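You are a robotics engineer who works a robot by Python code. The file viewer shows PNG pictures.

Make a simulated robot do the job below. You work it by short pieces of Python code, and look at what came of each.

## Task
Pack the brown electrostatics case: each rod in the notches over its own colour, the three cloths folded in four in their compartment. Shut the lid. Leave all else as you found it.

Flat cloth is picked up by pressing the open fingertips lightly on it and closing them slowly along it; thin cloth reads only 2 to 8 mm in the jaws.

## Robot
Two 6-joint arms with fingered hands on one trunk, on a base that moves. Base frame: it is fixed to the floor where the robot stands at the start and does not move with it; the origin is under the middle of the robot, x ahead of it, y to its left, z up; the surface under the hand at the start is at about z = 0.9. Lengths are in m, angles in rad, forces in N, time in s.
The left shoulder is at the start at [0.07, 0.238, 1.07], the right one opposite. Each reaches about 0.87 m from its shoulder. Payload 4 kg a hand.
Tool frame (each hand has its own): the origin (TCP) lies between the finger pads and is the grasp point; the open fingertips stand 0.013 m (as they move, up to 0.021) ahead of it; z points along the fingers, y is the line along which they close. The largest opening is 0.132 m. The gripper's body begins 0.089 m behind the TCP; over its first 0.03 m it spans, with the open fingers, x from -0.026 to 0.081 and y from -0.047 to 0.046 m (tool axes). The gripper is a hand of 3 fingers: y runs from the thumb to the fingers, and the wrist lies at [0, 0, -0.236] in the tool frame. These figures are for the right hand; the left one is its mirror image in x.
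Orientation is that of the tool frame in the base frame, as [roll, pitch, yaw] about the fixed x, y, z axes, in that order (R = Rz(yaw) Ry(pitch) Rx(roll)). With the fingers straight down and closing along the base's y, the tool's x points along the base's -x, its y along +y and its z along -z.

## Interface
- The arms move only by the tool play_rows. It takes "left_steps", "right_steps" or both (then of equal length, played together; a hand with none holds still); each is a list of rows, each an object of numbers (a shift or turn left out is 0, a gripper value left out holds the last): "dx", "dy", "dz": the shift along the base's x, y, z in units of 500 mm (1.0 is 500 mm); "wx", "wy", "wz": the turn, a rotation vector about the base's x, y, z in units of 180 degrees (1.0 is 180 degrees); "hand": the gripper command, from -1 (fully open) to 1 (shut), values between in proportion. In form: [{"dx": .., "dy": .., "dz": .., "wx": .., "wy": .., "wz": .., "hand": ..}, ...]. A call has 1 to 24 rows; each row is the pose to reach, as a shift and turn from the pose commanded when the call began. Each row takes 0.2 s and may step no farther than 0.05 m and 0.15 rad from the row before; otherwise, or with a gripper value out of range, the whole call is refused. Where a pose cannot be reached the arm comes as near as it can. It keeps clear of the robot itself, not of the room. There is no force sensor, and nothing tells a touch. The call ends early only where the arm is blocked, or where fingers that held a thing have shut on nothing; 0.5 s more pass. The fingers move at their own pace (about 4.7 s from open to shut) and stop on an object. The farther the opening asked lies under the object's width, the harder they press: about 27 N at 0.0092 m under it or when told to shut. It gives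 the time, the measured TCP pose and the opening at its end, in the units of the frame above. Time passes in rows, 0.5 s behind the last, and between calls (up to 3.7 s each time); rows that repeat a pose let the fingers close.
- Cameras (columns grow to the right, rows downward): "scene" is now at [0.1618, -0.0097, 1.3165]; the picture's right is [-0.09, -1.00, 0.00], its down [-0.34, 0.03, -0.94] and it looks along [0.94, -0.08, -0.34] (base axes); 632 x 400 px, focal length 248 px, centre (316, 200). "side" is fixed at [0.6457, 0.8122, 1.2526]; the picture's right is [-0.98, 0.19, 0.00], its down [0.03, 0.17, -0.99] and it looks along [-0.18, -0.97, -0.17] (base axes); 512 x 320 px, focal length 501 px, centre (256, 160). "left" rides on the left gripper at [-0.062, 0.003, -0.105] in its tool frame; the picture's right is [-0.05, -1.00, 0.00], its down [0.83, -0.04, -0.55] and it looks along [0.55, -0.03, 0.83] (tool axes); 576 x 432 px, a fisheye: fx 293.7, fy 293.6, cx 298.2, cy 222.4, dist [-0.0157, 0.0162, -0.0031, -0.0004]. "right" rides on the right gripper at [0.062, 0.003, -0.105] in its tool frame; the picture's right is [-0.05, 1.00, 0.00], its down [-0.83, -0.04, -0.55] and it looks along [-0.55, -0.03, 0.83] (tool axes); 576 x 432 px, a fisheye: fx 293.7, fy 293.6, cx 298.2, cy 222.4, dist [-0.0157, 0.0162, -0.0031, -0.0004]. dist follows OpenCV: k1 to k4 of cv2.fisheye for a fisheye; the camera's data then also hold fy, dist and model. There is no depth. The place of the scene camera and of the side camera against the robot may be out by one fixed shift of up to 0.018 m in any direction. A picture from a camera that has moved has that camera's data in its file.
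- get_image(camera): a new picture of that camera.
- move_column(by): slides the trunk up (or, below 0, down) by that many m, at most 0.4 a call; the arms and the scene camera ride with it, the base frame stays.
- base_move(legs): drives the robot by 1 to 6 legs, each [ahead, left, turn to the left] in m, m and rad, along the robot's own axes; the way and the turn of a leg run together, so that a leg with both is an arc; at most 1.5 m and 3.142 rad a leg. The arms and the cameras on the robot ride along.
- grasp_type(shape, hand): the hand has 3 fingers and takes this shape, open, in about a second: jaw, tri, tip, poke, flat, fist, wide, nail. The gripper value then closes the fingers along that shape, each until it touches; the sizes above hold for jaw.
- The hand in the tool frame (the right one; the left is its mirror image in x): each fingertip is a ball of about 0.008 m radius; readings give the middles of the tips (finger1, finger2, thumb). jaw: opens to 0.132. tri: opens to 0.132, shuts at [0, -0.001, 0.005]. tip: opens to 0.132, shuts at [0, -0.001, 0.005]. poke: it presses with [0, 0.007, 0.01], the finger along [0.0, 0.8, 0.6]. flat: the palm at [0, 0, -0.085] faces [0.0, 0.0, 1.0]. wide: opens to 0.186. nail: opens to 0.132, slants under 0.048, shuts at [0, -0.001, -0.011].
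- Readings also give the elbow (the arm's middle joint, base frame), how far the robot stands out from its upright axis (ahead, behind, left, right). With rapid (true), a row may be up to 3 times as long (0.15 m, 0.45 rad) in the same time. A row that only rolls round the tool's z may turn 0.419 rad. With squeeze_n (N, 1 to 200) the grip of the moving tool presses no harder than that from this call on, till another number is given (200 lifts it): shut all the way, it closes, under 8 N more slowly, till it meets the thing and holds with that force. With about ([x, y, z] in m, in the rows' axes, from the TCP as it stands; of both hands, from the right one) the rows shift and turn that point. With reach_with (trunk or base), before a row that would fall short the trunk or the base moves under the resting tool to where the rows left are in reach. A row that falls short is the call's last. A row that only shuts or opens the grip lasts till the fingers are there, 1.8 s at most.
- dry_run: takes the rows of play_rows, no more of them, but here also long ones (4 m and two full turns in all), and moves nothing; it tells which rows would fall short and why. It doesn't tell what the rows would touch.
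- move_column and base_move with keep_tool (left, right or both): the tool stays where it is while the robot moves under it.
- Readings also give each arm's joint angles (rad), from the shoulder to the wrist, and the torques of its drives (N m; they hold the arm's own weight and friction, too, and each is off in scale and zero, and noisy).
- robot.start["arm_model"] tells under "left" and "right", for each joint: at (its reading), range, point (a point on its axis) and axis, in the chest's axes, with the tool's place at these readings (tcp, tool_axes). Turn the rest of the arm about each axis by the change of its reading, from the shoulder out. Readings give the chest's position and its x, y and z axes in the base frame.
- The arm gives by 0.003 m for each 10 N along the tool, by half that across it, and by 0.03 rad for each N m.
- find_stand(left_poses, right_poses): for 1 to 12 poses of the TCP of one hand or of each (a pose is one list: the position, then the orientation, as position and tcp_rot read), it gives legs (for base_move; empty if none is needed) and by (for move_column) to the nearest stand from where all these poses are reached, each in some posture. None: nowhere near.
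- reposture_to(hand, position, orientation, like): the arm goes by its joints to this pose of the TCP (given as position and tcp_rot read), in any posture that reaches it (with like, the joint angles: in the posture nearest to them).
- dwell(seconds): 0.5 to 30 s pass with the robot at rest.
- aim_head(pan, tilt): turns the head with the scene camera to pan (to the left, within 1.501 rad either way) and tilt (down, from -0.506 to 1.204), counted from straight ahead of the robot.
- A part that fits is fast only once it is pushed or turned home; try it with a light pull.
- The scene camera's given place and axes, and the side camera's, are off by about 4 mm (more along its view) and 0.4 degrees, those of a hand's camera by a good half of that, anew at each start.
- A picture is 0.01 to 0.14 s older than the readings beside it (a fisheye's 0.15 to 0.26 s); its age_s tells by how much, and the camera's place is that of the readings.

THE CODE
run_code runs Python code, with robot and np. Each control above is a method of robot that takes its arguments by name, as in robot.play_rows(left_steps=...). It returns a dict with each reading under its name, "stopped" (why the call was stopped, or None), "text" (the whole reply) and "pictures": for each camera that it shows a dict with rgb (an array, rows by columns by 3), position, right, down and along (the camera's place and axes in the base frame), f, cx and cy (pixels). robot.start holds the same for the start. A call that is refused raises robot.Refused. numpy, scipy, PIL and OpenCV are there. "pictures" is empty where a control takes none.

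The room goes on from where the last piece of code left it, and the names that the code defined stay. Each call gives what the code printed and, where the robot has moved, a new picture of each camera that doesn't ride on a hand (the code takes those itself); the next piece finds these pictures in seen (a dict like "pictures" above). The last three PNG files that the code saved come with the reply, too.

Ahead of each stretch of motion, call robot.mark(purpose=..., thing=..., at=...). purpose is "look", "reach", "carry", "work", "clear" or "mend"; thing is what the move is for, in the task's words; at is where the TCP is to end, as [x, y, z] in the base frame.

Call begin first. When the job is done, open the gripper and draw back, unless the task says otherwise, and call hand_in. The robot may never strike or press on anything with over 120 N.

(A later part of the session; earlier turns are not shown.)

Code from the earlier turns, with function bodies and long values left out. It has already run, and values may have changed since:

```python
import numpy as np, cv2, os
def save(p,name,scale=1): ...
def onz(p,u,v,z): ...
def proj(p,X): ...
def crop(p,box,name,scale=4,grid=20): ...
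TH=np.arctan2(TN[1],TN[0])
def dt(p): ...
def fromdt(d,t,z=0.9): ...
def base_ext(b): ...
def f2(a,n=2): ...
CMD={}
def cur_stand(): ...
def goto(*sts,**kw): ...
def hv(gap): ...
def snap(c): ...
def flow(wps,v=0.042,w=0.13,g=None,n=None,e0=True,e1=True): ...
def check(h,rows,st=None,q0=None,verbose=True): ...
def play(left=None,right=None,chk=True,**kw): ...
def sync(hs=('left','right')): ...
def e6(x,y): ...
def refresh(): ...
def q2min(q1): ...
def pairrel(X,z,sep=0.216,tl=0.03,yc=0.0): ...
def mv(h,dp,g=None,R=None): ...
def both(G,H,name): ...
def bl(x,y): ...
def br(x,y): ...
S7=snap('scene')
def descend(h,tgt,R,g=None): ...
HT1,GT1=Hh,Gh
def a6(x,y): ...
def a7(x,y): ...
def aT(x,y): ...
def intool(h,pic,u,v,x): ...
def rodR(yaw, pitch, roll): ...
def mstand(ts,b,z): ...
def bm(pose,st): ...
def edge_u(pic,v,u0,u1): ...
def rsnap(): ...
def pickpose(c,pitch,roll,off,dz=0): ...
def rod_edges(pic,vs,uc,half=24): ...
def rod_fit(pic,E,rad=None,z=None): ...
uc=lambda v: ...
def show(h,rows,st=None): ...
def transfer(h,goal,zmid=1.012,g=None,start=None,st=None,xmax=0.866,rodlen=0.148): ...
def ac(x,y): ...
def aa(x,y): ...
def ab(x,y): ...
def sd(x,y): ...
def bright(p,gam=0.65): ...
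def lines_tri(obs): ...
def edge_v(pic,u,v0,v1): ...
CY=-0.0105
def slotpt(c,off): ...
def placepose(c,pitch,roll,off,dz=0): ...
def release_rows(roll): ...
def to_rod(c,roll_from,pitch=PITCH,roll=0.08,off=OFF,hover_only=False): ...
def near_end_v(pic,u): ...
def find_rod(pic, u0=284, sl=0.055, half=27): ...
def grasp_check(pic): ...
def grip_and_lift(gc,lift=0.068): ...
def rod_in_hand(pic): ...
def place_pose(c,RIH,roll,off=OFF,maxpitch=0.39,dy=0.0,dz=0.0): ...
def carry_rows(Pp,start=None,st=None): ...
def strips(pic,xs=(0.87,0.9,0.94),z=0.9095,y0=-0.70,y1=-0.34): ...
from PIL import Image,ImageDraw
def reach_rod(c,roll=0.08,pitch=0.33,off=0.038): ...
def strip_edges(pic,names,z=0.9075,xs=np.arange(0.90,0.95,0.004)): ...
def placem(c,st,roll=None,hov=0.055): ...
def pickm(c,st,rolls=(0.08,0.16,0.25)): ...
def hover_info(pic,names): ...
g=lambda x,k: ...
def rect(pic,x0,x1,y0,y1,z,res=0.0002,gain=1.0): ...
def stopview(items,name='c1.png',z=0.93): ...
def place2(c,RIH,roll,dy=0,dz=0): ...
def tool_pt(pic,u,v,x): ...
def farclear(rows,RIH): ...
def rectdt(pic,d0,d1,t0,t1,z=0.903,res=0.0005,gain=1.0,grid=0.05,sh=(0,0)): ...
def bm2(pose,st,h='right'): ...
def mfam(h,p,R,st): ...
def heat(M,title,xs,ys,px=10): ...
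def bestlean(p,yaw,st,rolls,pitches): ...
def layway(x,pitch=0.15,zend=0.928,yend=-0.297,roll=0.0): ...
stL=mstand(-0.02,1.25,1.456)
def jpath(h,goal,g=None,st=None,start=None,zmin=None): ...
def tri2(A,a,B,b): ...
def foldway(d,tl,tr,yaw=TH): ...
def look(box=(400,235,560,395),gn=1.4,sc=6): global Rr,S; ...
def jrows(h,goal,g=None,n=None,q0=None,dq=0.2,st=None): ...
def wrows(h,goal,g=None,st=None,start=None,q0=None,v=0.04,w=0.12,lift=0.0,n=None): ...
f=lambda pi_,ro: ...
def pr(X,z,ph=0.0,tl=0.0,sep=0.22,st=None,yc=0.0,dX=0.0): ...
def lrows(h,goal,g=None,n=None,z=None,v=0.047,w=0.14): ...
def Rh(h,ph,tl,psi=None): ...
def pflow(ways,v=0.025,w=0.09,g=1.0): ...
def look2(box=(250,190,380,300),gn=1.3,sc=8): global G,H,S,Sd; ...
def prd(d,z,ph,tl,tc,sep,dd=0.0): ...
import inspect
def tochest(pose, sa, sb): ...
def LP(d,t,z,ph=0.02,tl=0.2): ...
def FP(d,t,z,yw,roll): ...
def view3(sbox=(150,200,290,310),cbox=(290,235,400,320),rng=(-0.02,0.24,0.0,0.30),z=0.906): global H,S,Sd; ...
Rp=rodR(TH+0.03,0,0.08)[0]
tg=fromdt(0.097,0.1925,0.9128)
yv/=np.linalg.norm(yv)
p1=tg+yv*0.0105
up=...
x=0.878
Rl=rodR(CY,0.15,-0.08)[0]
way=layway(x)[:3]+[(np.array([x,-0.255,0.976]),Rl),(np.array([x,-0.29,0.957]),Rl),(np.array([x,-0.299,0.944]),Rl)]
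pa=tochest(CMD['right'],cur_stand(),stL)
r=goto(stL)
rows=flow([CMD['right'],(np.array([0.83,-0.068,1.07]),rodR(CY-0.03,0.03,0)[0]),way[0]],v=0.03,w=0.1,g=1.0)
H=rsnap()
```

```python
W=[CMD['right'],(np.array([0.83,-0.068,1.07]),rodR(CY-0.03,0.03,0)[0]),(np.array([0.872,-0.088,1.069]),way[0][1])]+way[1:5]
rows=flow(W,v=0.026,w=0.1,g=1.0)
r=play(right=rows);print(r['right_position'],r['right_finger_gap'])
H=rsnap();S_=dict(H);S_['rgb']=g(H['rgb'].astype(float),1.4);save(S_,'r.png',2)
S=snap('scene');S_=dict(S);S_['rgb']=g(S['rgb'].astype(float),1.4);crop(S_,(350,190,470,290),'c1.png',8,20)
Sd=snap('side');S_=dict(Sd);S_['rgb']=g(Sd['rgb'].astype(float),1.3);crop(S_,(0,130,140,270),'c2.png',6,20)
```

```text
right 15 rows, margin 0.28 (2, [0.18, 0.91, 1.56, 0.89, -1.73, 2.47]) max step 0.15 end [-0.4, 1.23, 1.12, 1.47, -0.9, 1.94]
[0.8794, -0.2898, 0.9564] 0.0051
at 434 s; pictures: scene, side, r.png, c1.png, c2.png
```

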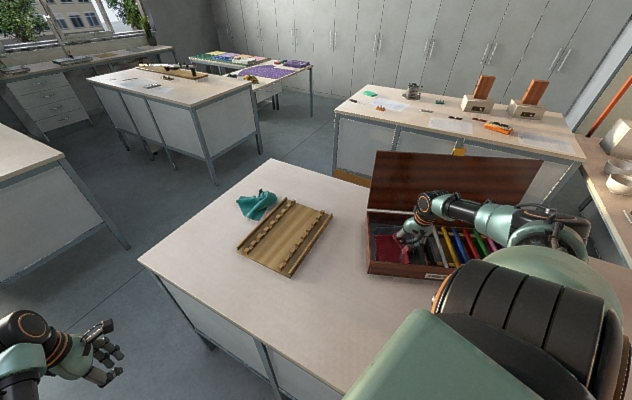

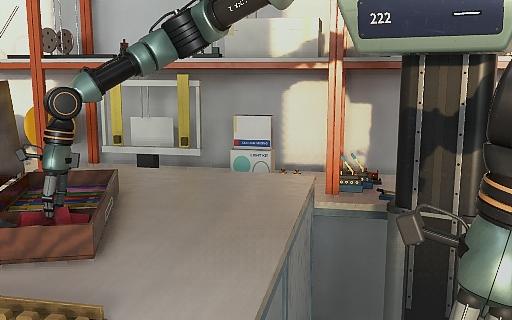

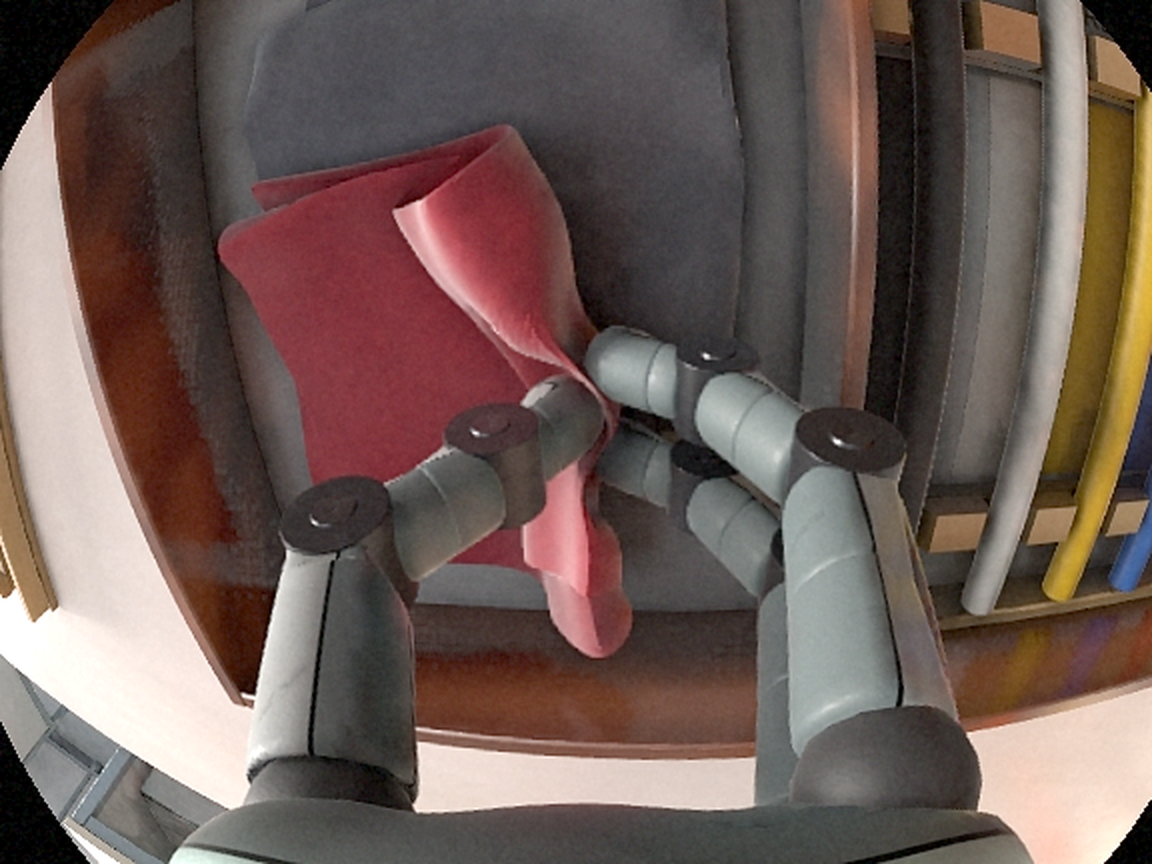

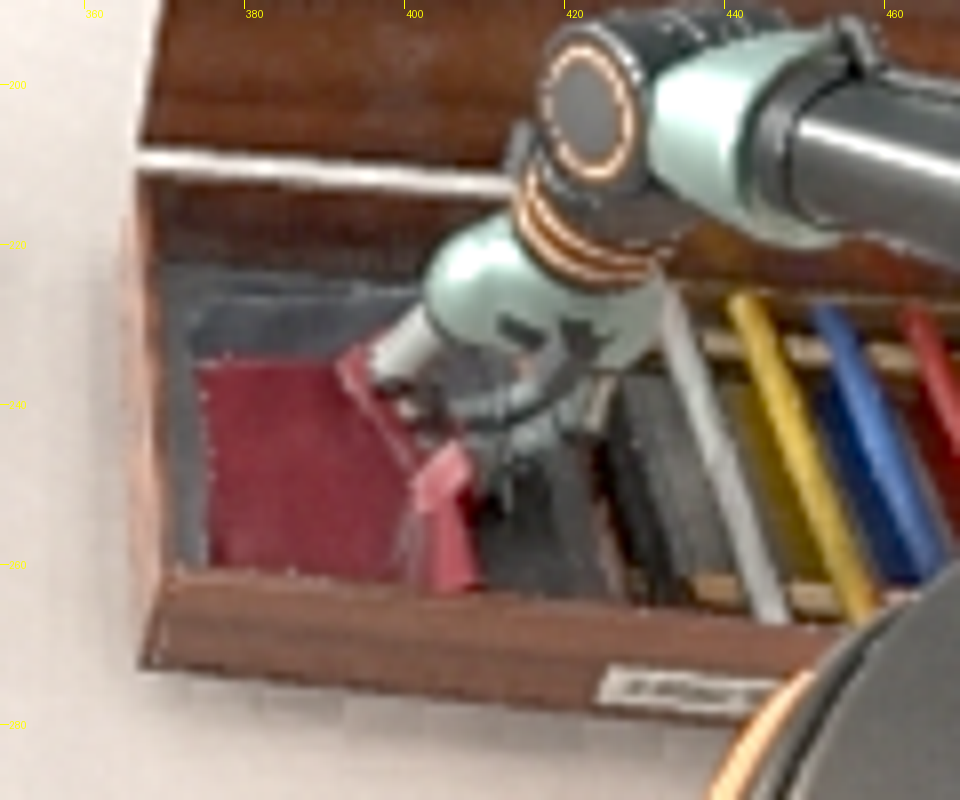

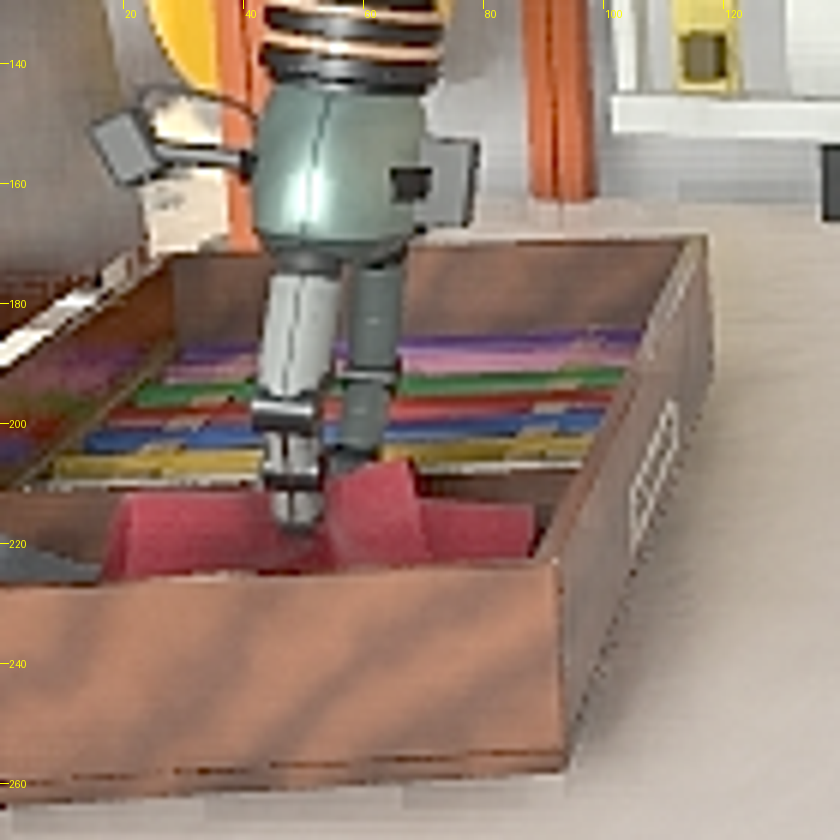

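```python
x=0.880
rows=flow([CMD['right'],(np.array([x,-0.299,0.944]),Rl),(np.array([x,-0.303,0.935]),Rl)],v=0.012,g=1.0)
pe=rows[-1][0]
r=play(right=rows)
robot.mark(purpose='clear',thing='red cloth',at=[x-0.03,-0.27,1.03])
g16=hv(0.016)
rows=[(pe,Rl,g16),(np.array([x,-0.308,0.937]),Rl,g16),(np.array([x,-0.315,0.946]),Rl,g16),(np.array([x,-0.319,0.96]),Rl,g16)]
W=[rows[-1][:2],(np.array([x,-0.312,0.985]),rodR(CY,0.15,-0.05)[0]),(np.array([x-0.005,-0.27,1.015]),rodR(CY,0.12,-0.02)[0]),(np.array([x-0.01,-0.22,1.03]),rodR(CY,0.1,0)[0])]
print([round(bm2(w,cur_stand()),2) for w in W])
rows+=flow(W,v=0.028,g=g16,e0=False)
r=play(right=rows);print(r['right_position'],r['right_finger_gap'])
def caseview():
    global H,S,Sd
    H=rsnap();S_=dict(H);S_['rgb']=g(H['rgb'].astype(float),1.4);save(S_,'r.png',2)
    S=snap('scene');S_=dict(S);S_['rgb']=g(S['rgb'].astype(float),1.4);crop(S_,(350,190,470,290),'c1.png',8,20)
    Sd=snap('side');S_=dict(Sd);S_['rgb']=g(Sd['rgb'].astype(float),1.3);crop(S_,(0,130,140,270),'c2.png',6,20)
caseview()
```

```text
right 4 rows, margin 0.37 (0, [-0.36, 1.2, 1.09, 1.45, -0.91, 1.92]) max step 0.04 end [-0.28, 1.13, 0.99, 1.4, -0.93, 1.84]
[np.float64(0.31), np.float64(0.14), -1, np.float64(0.19)]
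right row 5 no ik [0.878, -0.296, 1.001]
Traceback (most recent call last):
  File "code198", line 11, in <module>
    r=play(right=rows);print(r['right_position'],r['right_finger_gap'])
  File "code28", line 14, in play
    assert t.startswith('every row'),t
           ~~~~~~~~~~~~^^^^^^^^^^^^^
AssertionError: right hand would fall short: row 7 (row 7: the arm can't take that pose from this posture; short by 0.024 m and 0.017 rad; another posture of the arm reaches the last pose; with reach_with the robot looks for a place from which the rows are in reach)
right fingertips at the last pose, as now bent (base frame): [[0.884, -0.228, 1.027], [0.86, -0.227, 1.024], [0.872, -0.214, 1.027]]
at 436 s; pictures: scene, side
```

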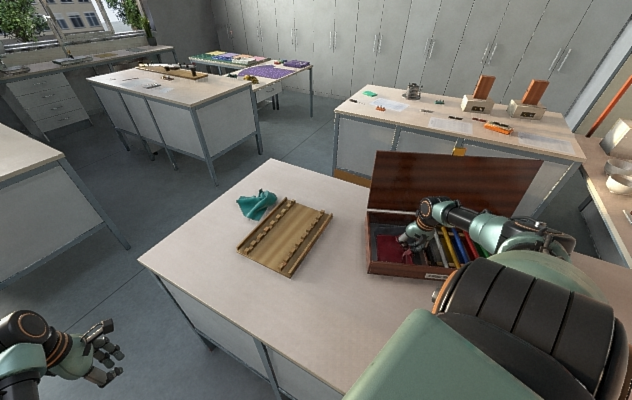

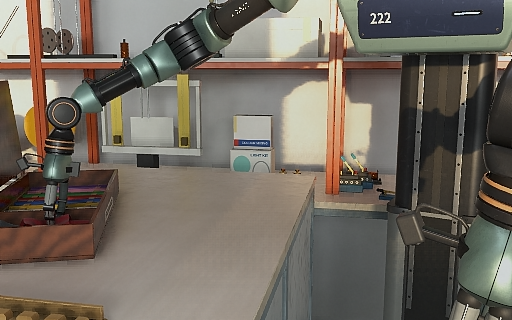

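```python
rows=[(pe,Rl,g16),(np.array([x,-0.308,0.937]),Rl,g16),(np.array([x,-0.315,0.946]),Rl,g16),(np.array([x+0.002,-0.318,0.96]),rodR(CY,0.12,-0.06)[0],g16)]
W=[rows[-1][:2],(np.array([x+0.008,-0.303,0.98]),rodR(CY,0.06,-0.01)[0]),(np.array([x+0.01,-0.26,0.997]),rodR(CY,0.03,0.02)[0]),(np.array([x+0.005,-0.21,1.01]),rodR(CY,0.03,0.02)[0])]
print([round(bm2(w,cur_stand()),2) for w in W])
rows+=flow(W,v=0.028,g=g16,e0=False)
r=play(right=rows);print(r['right_position'],r['right_finger_gap'])
def caseview():
    global H,S,Sd
    H=rsnap();S_=dict(H);S_['rgb']=g(H['rgb'].astype(float),1.4);save(S_,'r.png',2)
    S=snap('scene');S_=dict(S);S_['rgb']=g(S['rgb'].astype(float),1.4);crop(S_,(350,190,470,290),'c1.png',8,20)
    Sd=snap('side');S_=dict(Sd);S_['rgb']=g(Sd['rgb'].astype(float),1.3);crop(S_,(0,130,140,270),'c2.png',6,20)
caseview()
```

```text
[np.float64(0.35), np.float64(0.38), np.float64(0.44), np.float64(0.49)]
right 10 rows, margin 0.35 (3, [-0.34, 1.22, 1.01, 1.49, -0.96, 1.83]) max step 0.17 end [0.04, 1.08, 1.16, 1.07, -1.4, 2.08]
[0.8865, -0.21, 1.0096] 0.0162
at 439 s; pictures: scene, side, r.png, c1.png, c2.png
```

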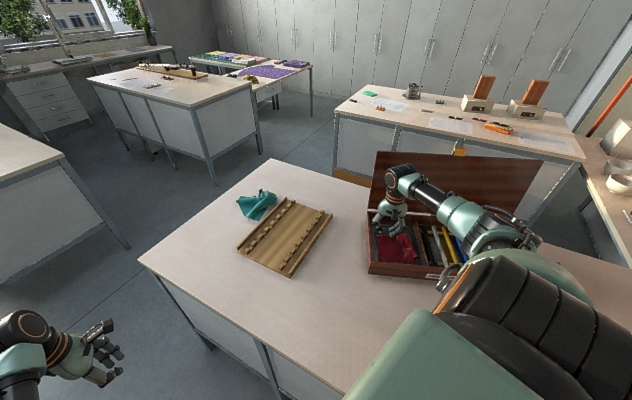

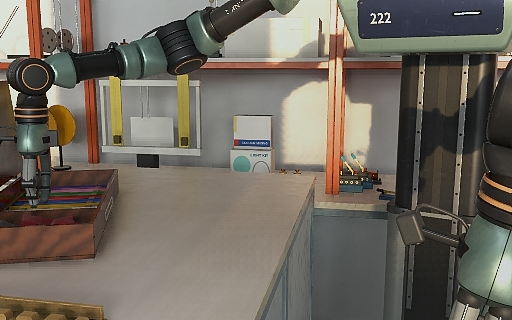

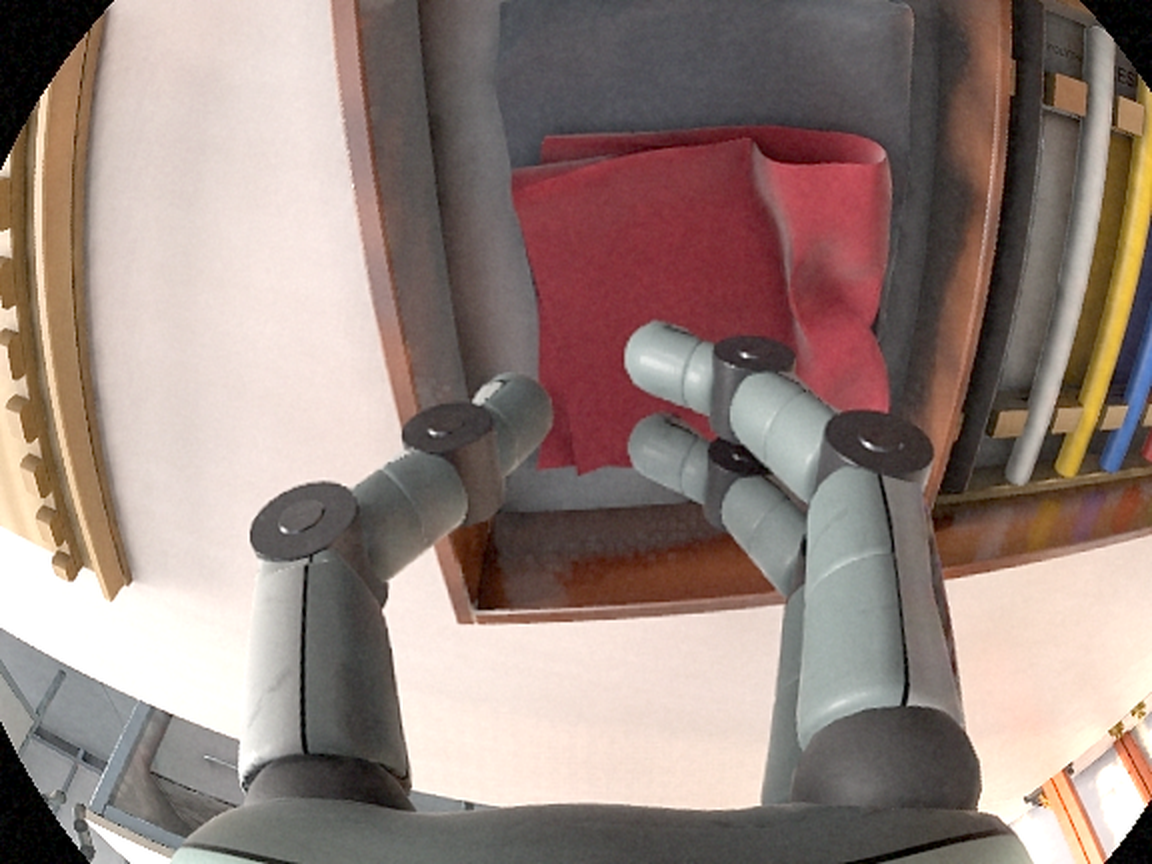

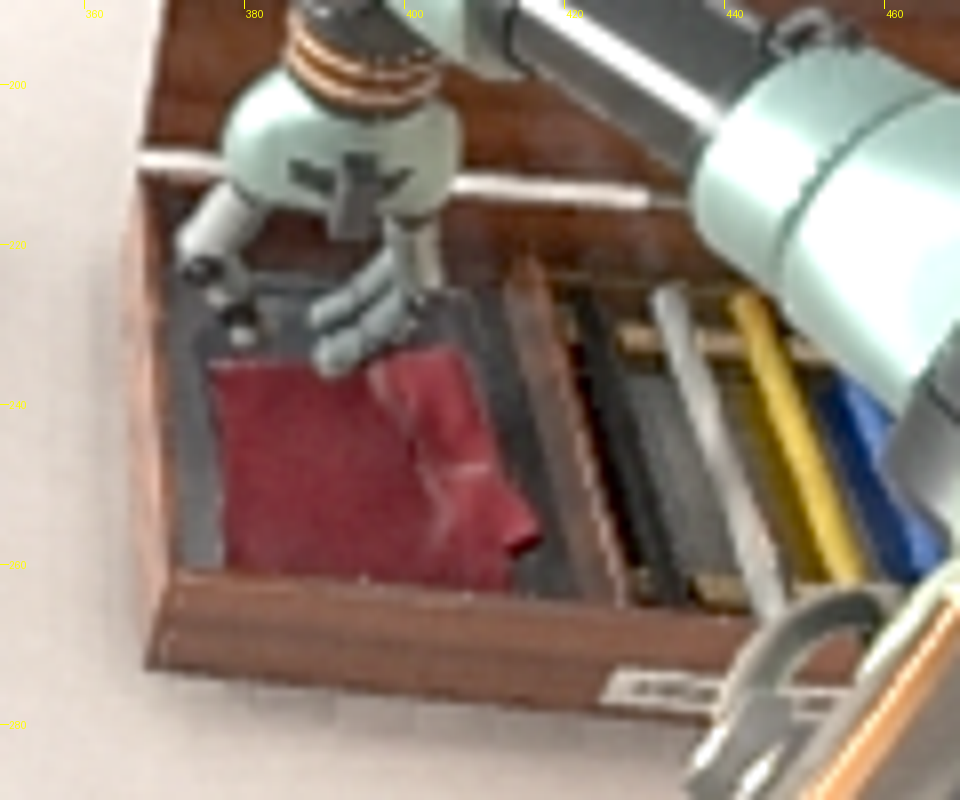

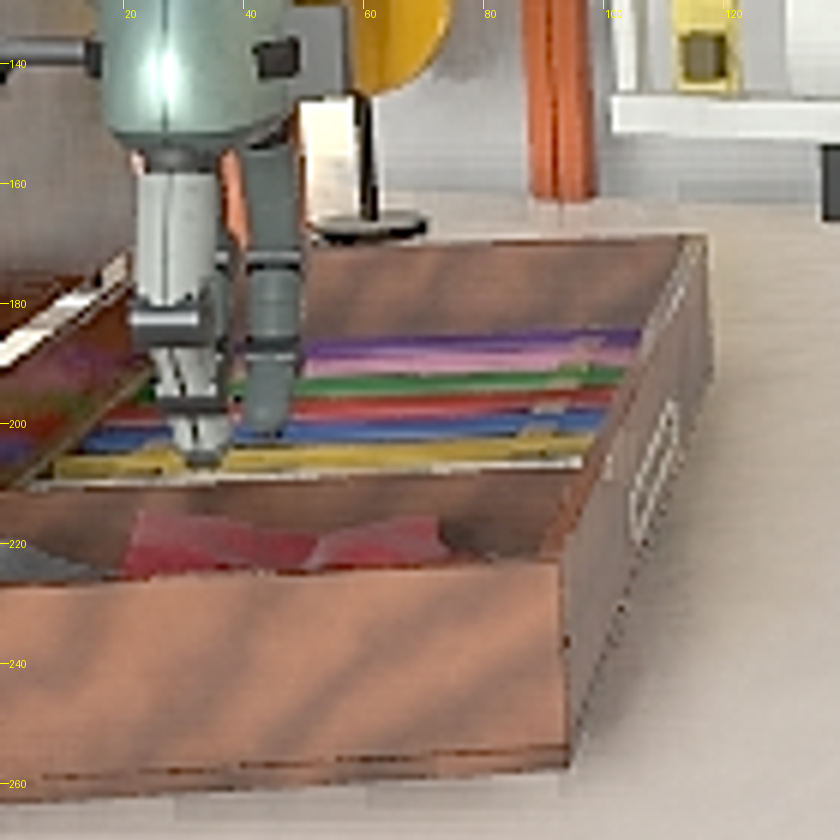

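```python
S_=dict(H);S_['rgb']=g(H['rgb'].astype(float),1.5);crop(S_,(340,40,480,240),'c1.png',6,20)
for a,b in [((376,70),(395.5,235)),((441,78),(405,233)),((257,86),(376,235.5)),((272,68),(377,235))]:
    print(tri2(H,a,S,b))
print(tri2(H,(441,78),Sd,(23,214.5)), tri2(H,(376,70),Sd,(21,222)))
for uv in [(376,70),(441,78),(257,86),(270,233),(291,237),(444,200)]:
    print(uv,[f2(onz(H,*uv,z)[:2],3) for z in(0.915,0.93,0.94)])
```

```text
(array([ 0.938 , -0.26  ,  0.9389]), np.float64(0.006091752555631969))
(array([ 0.9361, -0.2923,  0.9581]), np.float64(0.00847114499034018))
(array([ 0.9316, -0.187 ,  0.9317]), np.float64(0.008801749197946475))
(array([ 0.9423, -0.1949,  0.923 ]), np.float64(0.012303058251092588))
(array([ 0.9398, -0.2968,  0.9557]), np.float64(0.007117178795144288)) (array([ 0.9384, -0.2603,  0.9487]), np.float64(0.0003813717078602093))
(376, 70) [[0.937, -0.27], [0.937, -0.266], [0.938, -0.263]]
(441, 78) [[0.934, -0.32], [0.935, -0.312], [0.936, -0.307]]
(257, 86) [[0.929, -0.189], [0.93, -0.191], [0.931, -0.192]]
(270, 233) [[0.811, -0.186], [0.821, -0.188], [0.828, -0.19]]
(291, 237) [[0.806, -0.203], [0.816, -0.204], [0.823, -0.205]]
(444, 200) [[0.833, -0.336], [0.841, -0.327], [0.847, -0.321]]
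at 439 s; pictures: c1.png
```

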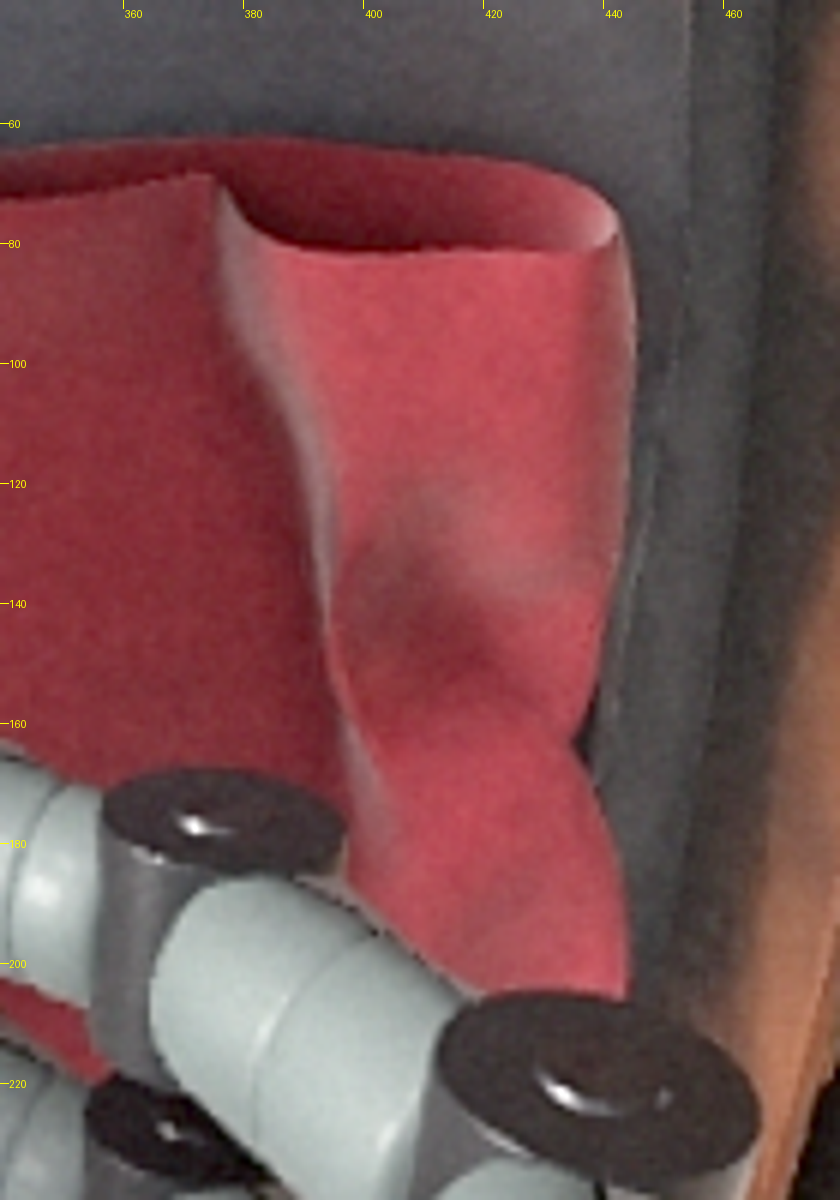

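```python
Rs=rodR(CY,0.08,0.0)[0]
W1=[CMD['right'],(np.array([0.905,-0.218,0.965]),Rs),(np.array([0.912,-0.232,0.940]),Rs)]
W2=[W1[-1],(np.array([0.912,-0.25,0.9375]),Rs),(np.array([0.912,-0.275,0.9375]),Rs),(np.array([0.912,-0.292,0.9365]),Rs)]
W3=[W2[-1],(np.array([0.912,-0.292,0.96]),Rs),(np.array([0.90,-0.25,0.997]),rodR(CY,0.04,0.02)[0]),(np.array([0.885,-0.20,1.012]),rodR(CY,0.03,0.02)[0])]
print([round(bm2(w,cur_stand()),2) for w in W1+W2+W3])
rows=flow(W1,v=0.025,g=g16,e1=False)+flow(W2,v=0.014,g=g16,e0=False)+flow(W3,v=0.03,g=g16)
robot.mark(purpose='work',thing='red cloth (smooth it flat)',at=list(map(float,W2[-1][0])))
r=play(right=rows);print(r['right_position'],r['right_finger_gap'])
caseview()
```

```text
[np.float64(0.49), np.float64(0.6), np.float64(0.49), np.float64(0.49), np.float64(0.46), np.float64(0.41), np.float64(0.37), np.float64(0.37), np.float64(0.49), np.float64(0.48), np.float64(0.51)]
right 15 rows, margin 0.37 (8, [0.19, 0.98, 0.67, 1.02, -1.17, 1.69]) max step 0.14 end [0.07, 1.06, 1.17, 1.04, -1.43, 2.09]
[0.8865, -0.2, 1.0115] 0.0162
at 442 s; pictures: scene, side, r.png, c1.png, c2.png
```

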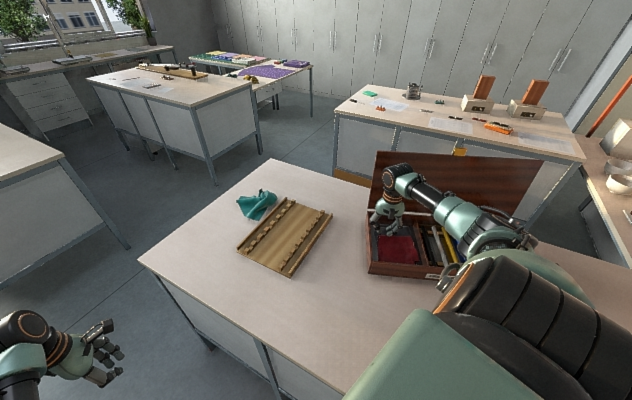

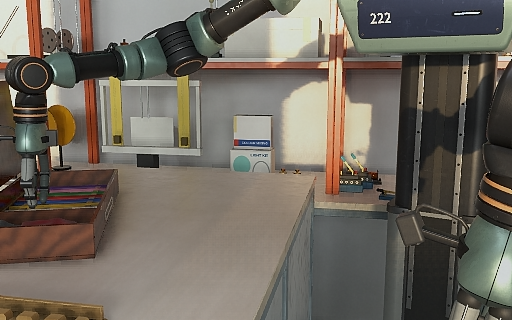

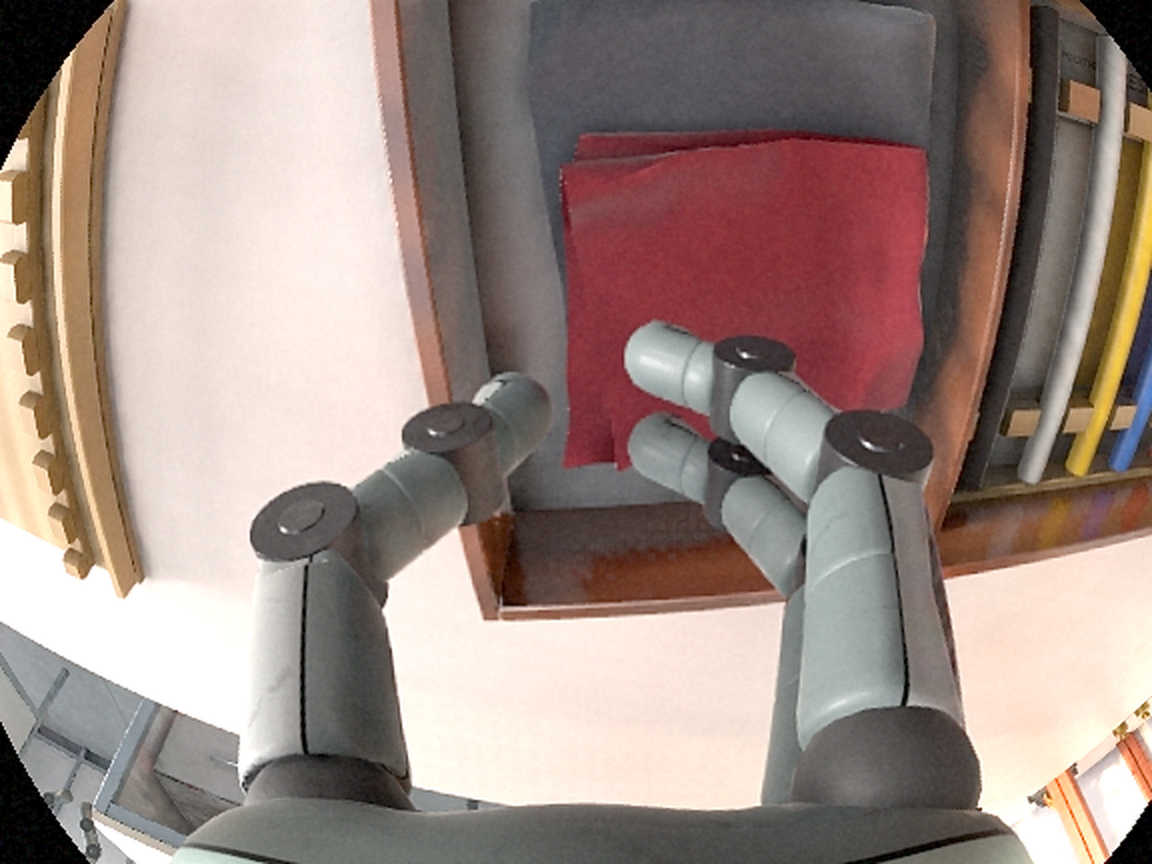

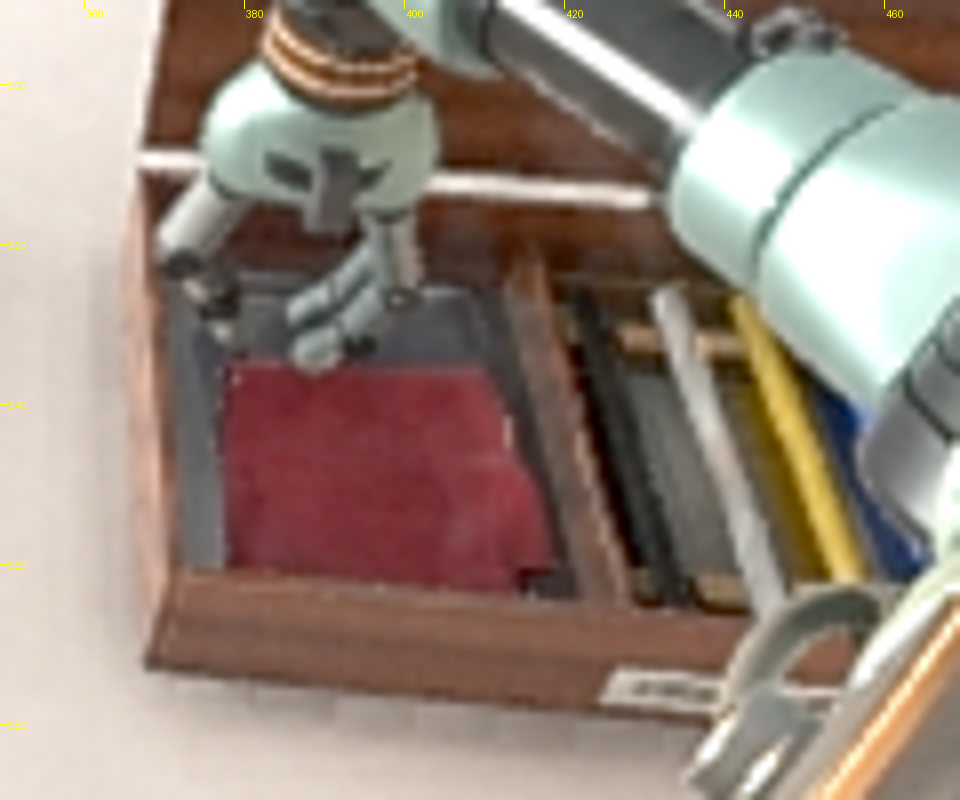

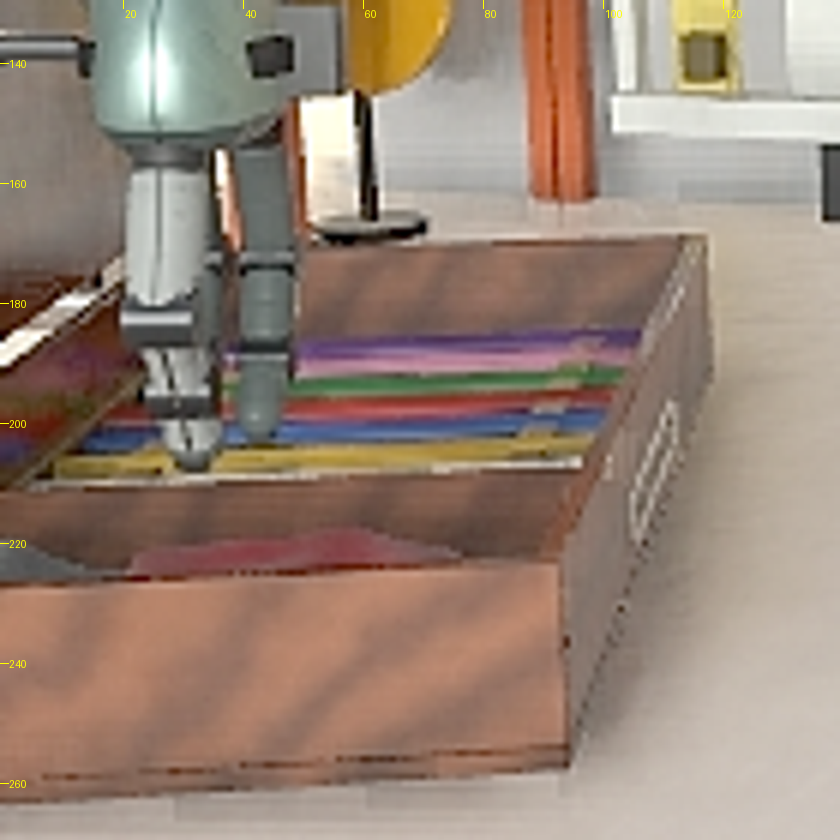

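```python
SS=[snap('scene') for i in range(6)]
S=dict(SS[0]);S['rgb']=np.mean([s['rgb'].astype(float) for s in SS],0).astype(np.uint8)
S_=dict(S);S_['rgb']=g(S['rgb'].astype(float),1.4);crop(S_,(225,180,295,230),'c1.png',16,10)
rectdt(S,0.28,0.70,0.55,0.95,z=0.91,gain=1.4).save('c2.png')
print(S['position'],dt(np.array(S['position'])))
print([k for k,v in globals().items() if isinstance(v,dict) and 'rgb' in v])
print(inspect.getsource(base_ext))
```

```text
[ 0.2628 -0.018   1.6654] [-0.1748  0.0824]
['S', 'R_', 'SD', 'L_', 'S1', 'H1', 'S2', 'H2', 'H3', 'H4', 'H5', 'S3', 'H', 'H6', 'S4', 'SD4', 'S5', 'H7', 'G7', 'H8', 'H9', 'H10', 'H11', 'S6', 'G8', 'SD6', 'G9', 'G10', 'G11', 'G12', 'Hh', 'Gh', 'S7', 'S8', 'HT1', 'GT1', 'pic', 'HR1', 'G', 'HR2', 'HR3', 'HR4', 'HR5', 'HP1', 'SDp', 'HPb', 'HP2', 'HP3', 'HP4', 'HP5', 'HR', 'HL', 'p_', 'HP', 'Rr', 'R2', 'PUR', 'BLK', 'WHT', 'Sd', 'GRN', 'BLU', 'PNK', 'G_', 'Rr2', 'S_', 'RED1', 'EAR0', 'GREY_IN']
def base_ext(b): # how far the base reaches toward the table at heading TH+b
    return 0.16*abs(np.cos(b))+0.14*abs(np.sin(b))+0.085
at 442 s; pictures: c1.png, c2.png
```

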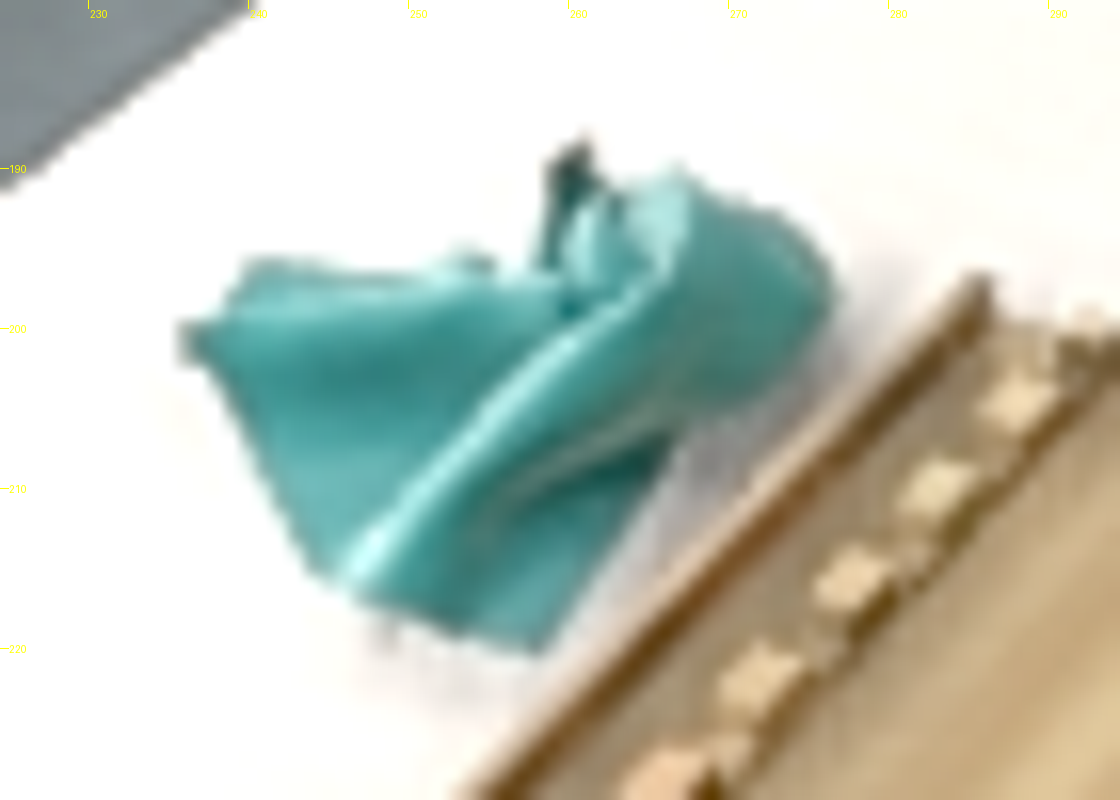

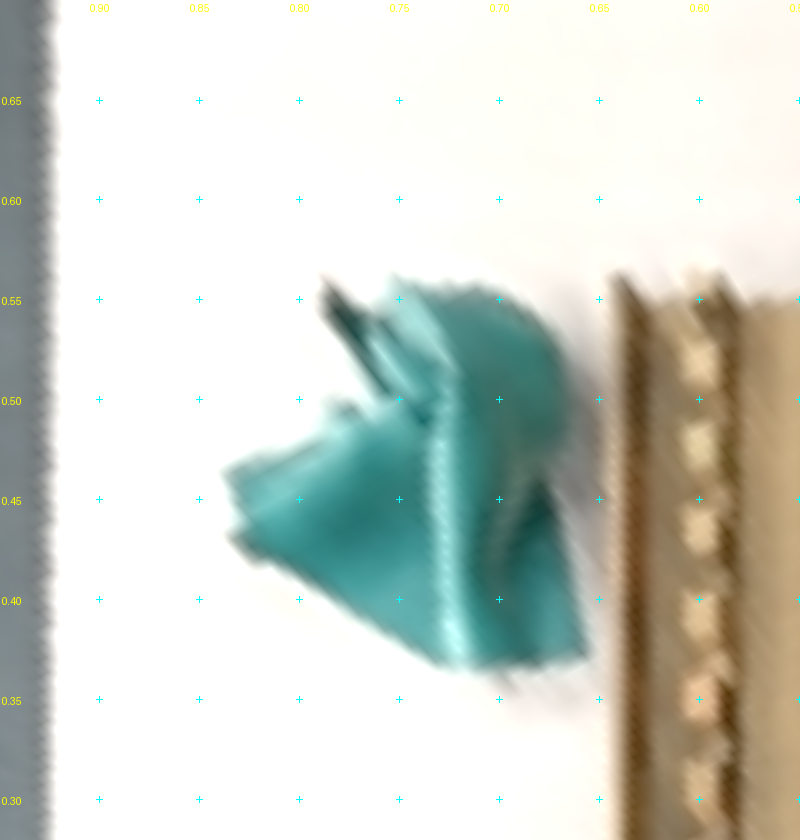

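```python
c=fromdt(0.45,0.74,0.92);cand=[]
for k,v in list(globals().items()):
    if isinstance(v,dict) and 'rgb' in v and 'position' in v and k not in('S_',):
        dd=c-np.array(v['position'])
        if dd@np.array(v['along'])<=0.2*np.linalg.norm(dd): continue
        uv=proj(v,c);h,w=v['rgb'].shape[:2]
        if 10<uv[0]<w-10 and 10<uv[1]<h-10:
            pt=v['rgb'][int(uv[1]),int(uv[0])].astype(int)
            cand.append((v['f']/np.linalg.norm(dd),k,f2(uv,0),f2(dt(np.array(v['position']))),round(v['position'][2],2),pt.tolist()))
for c_ in sorted(cand,reverse=True)[:20]: print(c_)
for uv,z in [((65,155),0.9),((0,197),0.9),((0,125),0.9),((130,248),0.0),((215,183),0.0),((195,95),0.9),((252,83),0.9),((272,158),0.9),((138,259),0.9)]:
    print(uv,f2(dt(onz(S,*uv,z)),3))
```

```text
(np.float64(756.1603710323171), 'Gh', [49.0, 262.0], [0.17, 0.55], np.float64(1.11), [20, 74, 72])
(np.float64(756.1603710323171), 'GT1', [49.0, 262.0], [0.17, 0.55], np.float64(1.11), [20, 74, 72])
(np.float64(676.8869421342118), 'G7', [109.0, 303.0], [0.21, 0.45], np.float64(1.13), [57, 54, 50])
(np.float64(532.9042057299898), 'G8', [100.0, 340.0], [0.14, 0.34], np.float64(1.13), [35, 35, 30])
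(np.float64(514.6728284989465), 'G12', [129.0, 416.0], [0.18, 0.25], np.float64(1.04), [27, 22, 20])
(np.float64(510.82295332710396), 'G9', [138.0, 403.0], [0.19, 0.25], np.float64(1.07), [24, 18, 16])
(np.float64(481.4096602982858), 'G', [63.0, 398.0], [0.06, 0.31], np.float64(1.11), [51, 92, 91])
(np.float64(417.2450932035836), 'G_', [43.0, 382.0], [-0.03, 0.26], np.float64(1.1), [197, 255, 255])
(np.float64(347.8175255890248), 'BLK', [24.0, 115.0], [0.55, -0.08], np.float64(1.11), [39, 68, 59])
(np.float64(250.10433871466387), 'R_', [513.0, 370.0], [-0.1, -0.25], np.float64(1.25), [28, 75, 72])
(np.float64(238.3822854448241), 'S7', [300.0, 196.0], [-0.28, 0.67], np.float64(1.66), [19, 74, 73])
(np.float64(236.45896263026683), 'S5', [217.0, 214.0], [-0.19, 0.36], np.float64(1.66), [22, 77, 75])
(np.float64(232.16797942974443), 'S8', [260.0, 195.0], [-0.29, 0.5], np.float64(1.66), [118, 145, 143])
(np.float64(224.84866113660306), 'S3', [313.0, 183.0], [-0.2, 0.23], np.float64(1.66), [21, 79, 76])
(np.float64(224.79035777130332), 'S4', [313.0, 183.0], [-0.2, 0.23], np.float64(1.66), [20, 78, 76])
(np.float64(224.46822196013034), 'S2', [313.0, 183.0], [-0.2, 0.23], np.float64(1.66), [22, 76, 73])
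(np.float64(218.56307481604853), 'S6', [194.0, 201.0], [-0.26, 0.24], np.float64(1.66), [21, 76, 74])
(np.float64(211.4031348968123), 'S', [254.0, 202.0], [-0.17, 0.08], np.float64(1.67), [23, 76, 73])
(np.float64(198.47817235823777), 'S1', [242.0, 166.0], [-0.29, 0.05], np.float64(1.66), [21, 72, 70])
(65, 155) [0.27, 2.043]
(0, 197) [-0.084, 1.861]
(0, 125) [0.267, 2.964]
(130, 248) [0.257, 2.094]
(215, 183) [1.273, 2.15]
(195, 95) [1.428, 2.244]
(252, 83) [1.995, 2.024]
(272, 158) [0.834, 0.921]
(138, 259) [0.007, 0.931]
at 442 s; pictures: none, as the robot has not moved
```

```python
ims=[rectdt(globals()[k],0.32,0.62,0.60,0.90,z=0.905,gain=1.6) for k in('GT1','S7','S5','S8')]
W_=Image.new('RGB',(1200,1200))
for i,I in enumerate(ims): W_.paste(I,((i%2)*600,(i//2)*600))
W_.save('c1.png')
S_=dict(GT1);S_['rgb']=g(GT1['rgb'].astype(float),1.8);crop(S_,(0,190,130,340),'c2.png',7,20)
S_=dict(S7);S_['rgb']=g(S7['rgb'].astype(float),1.5);crop(S_,(265,170,335,225),'r.png',14,10)
```

```text
at 442 s; pictures: c1.png, c2.png, r.png
```

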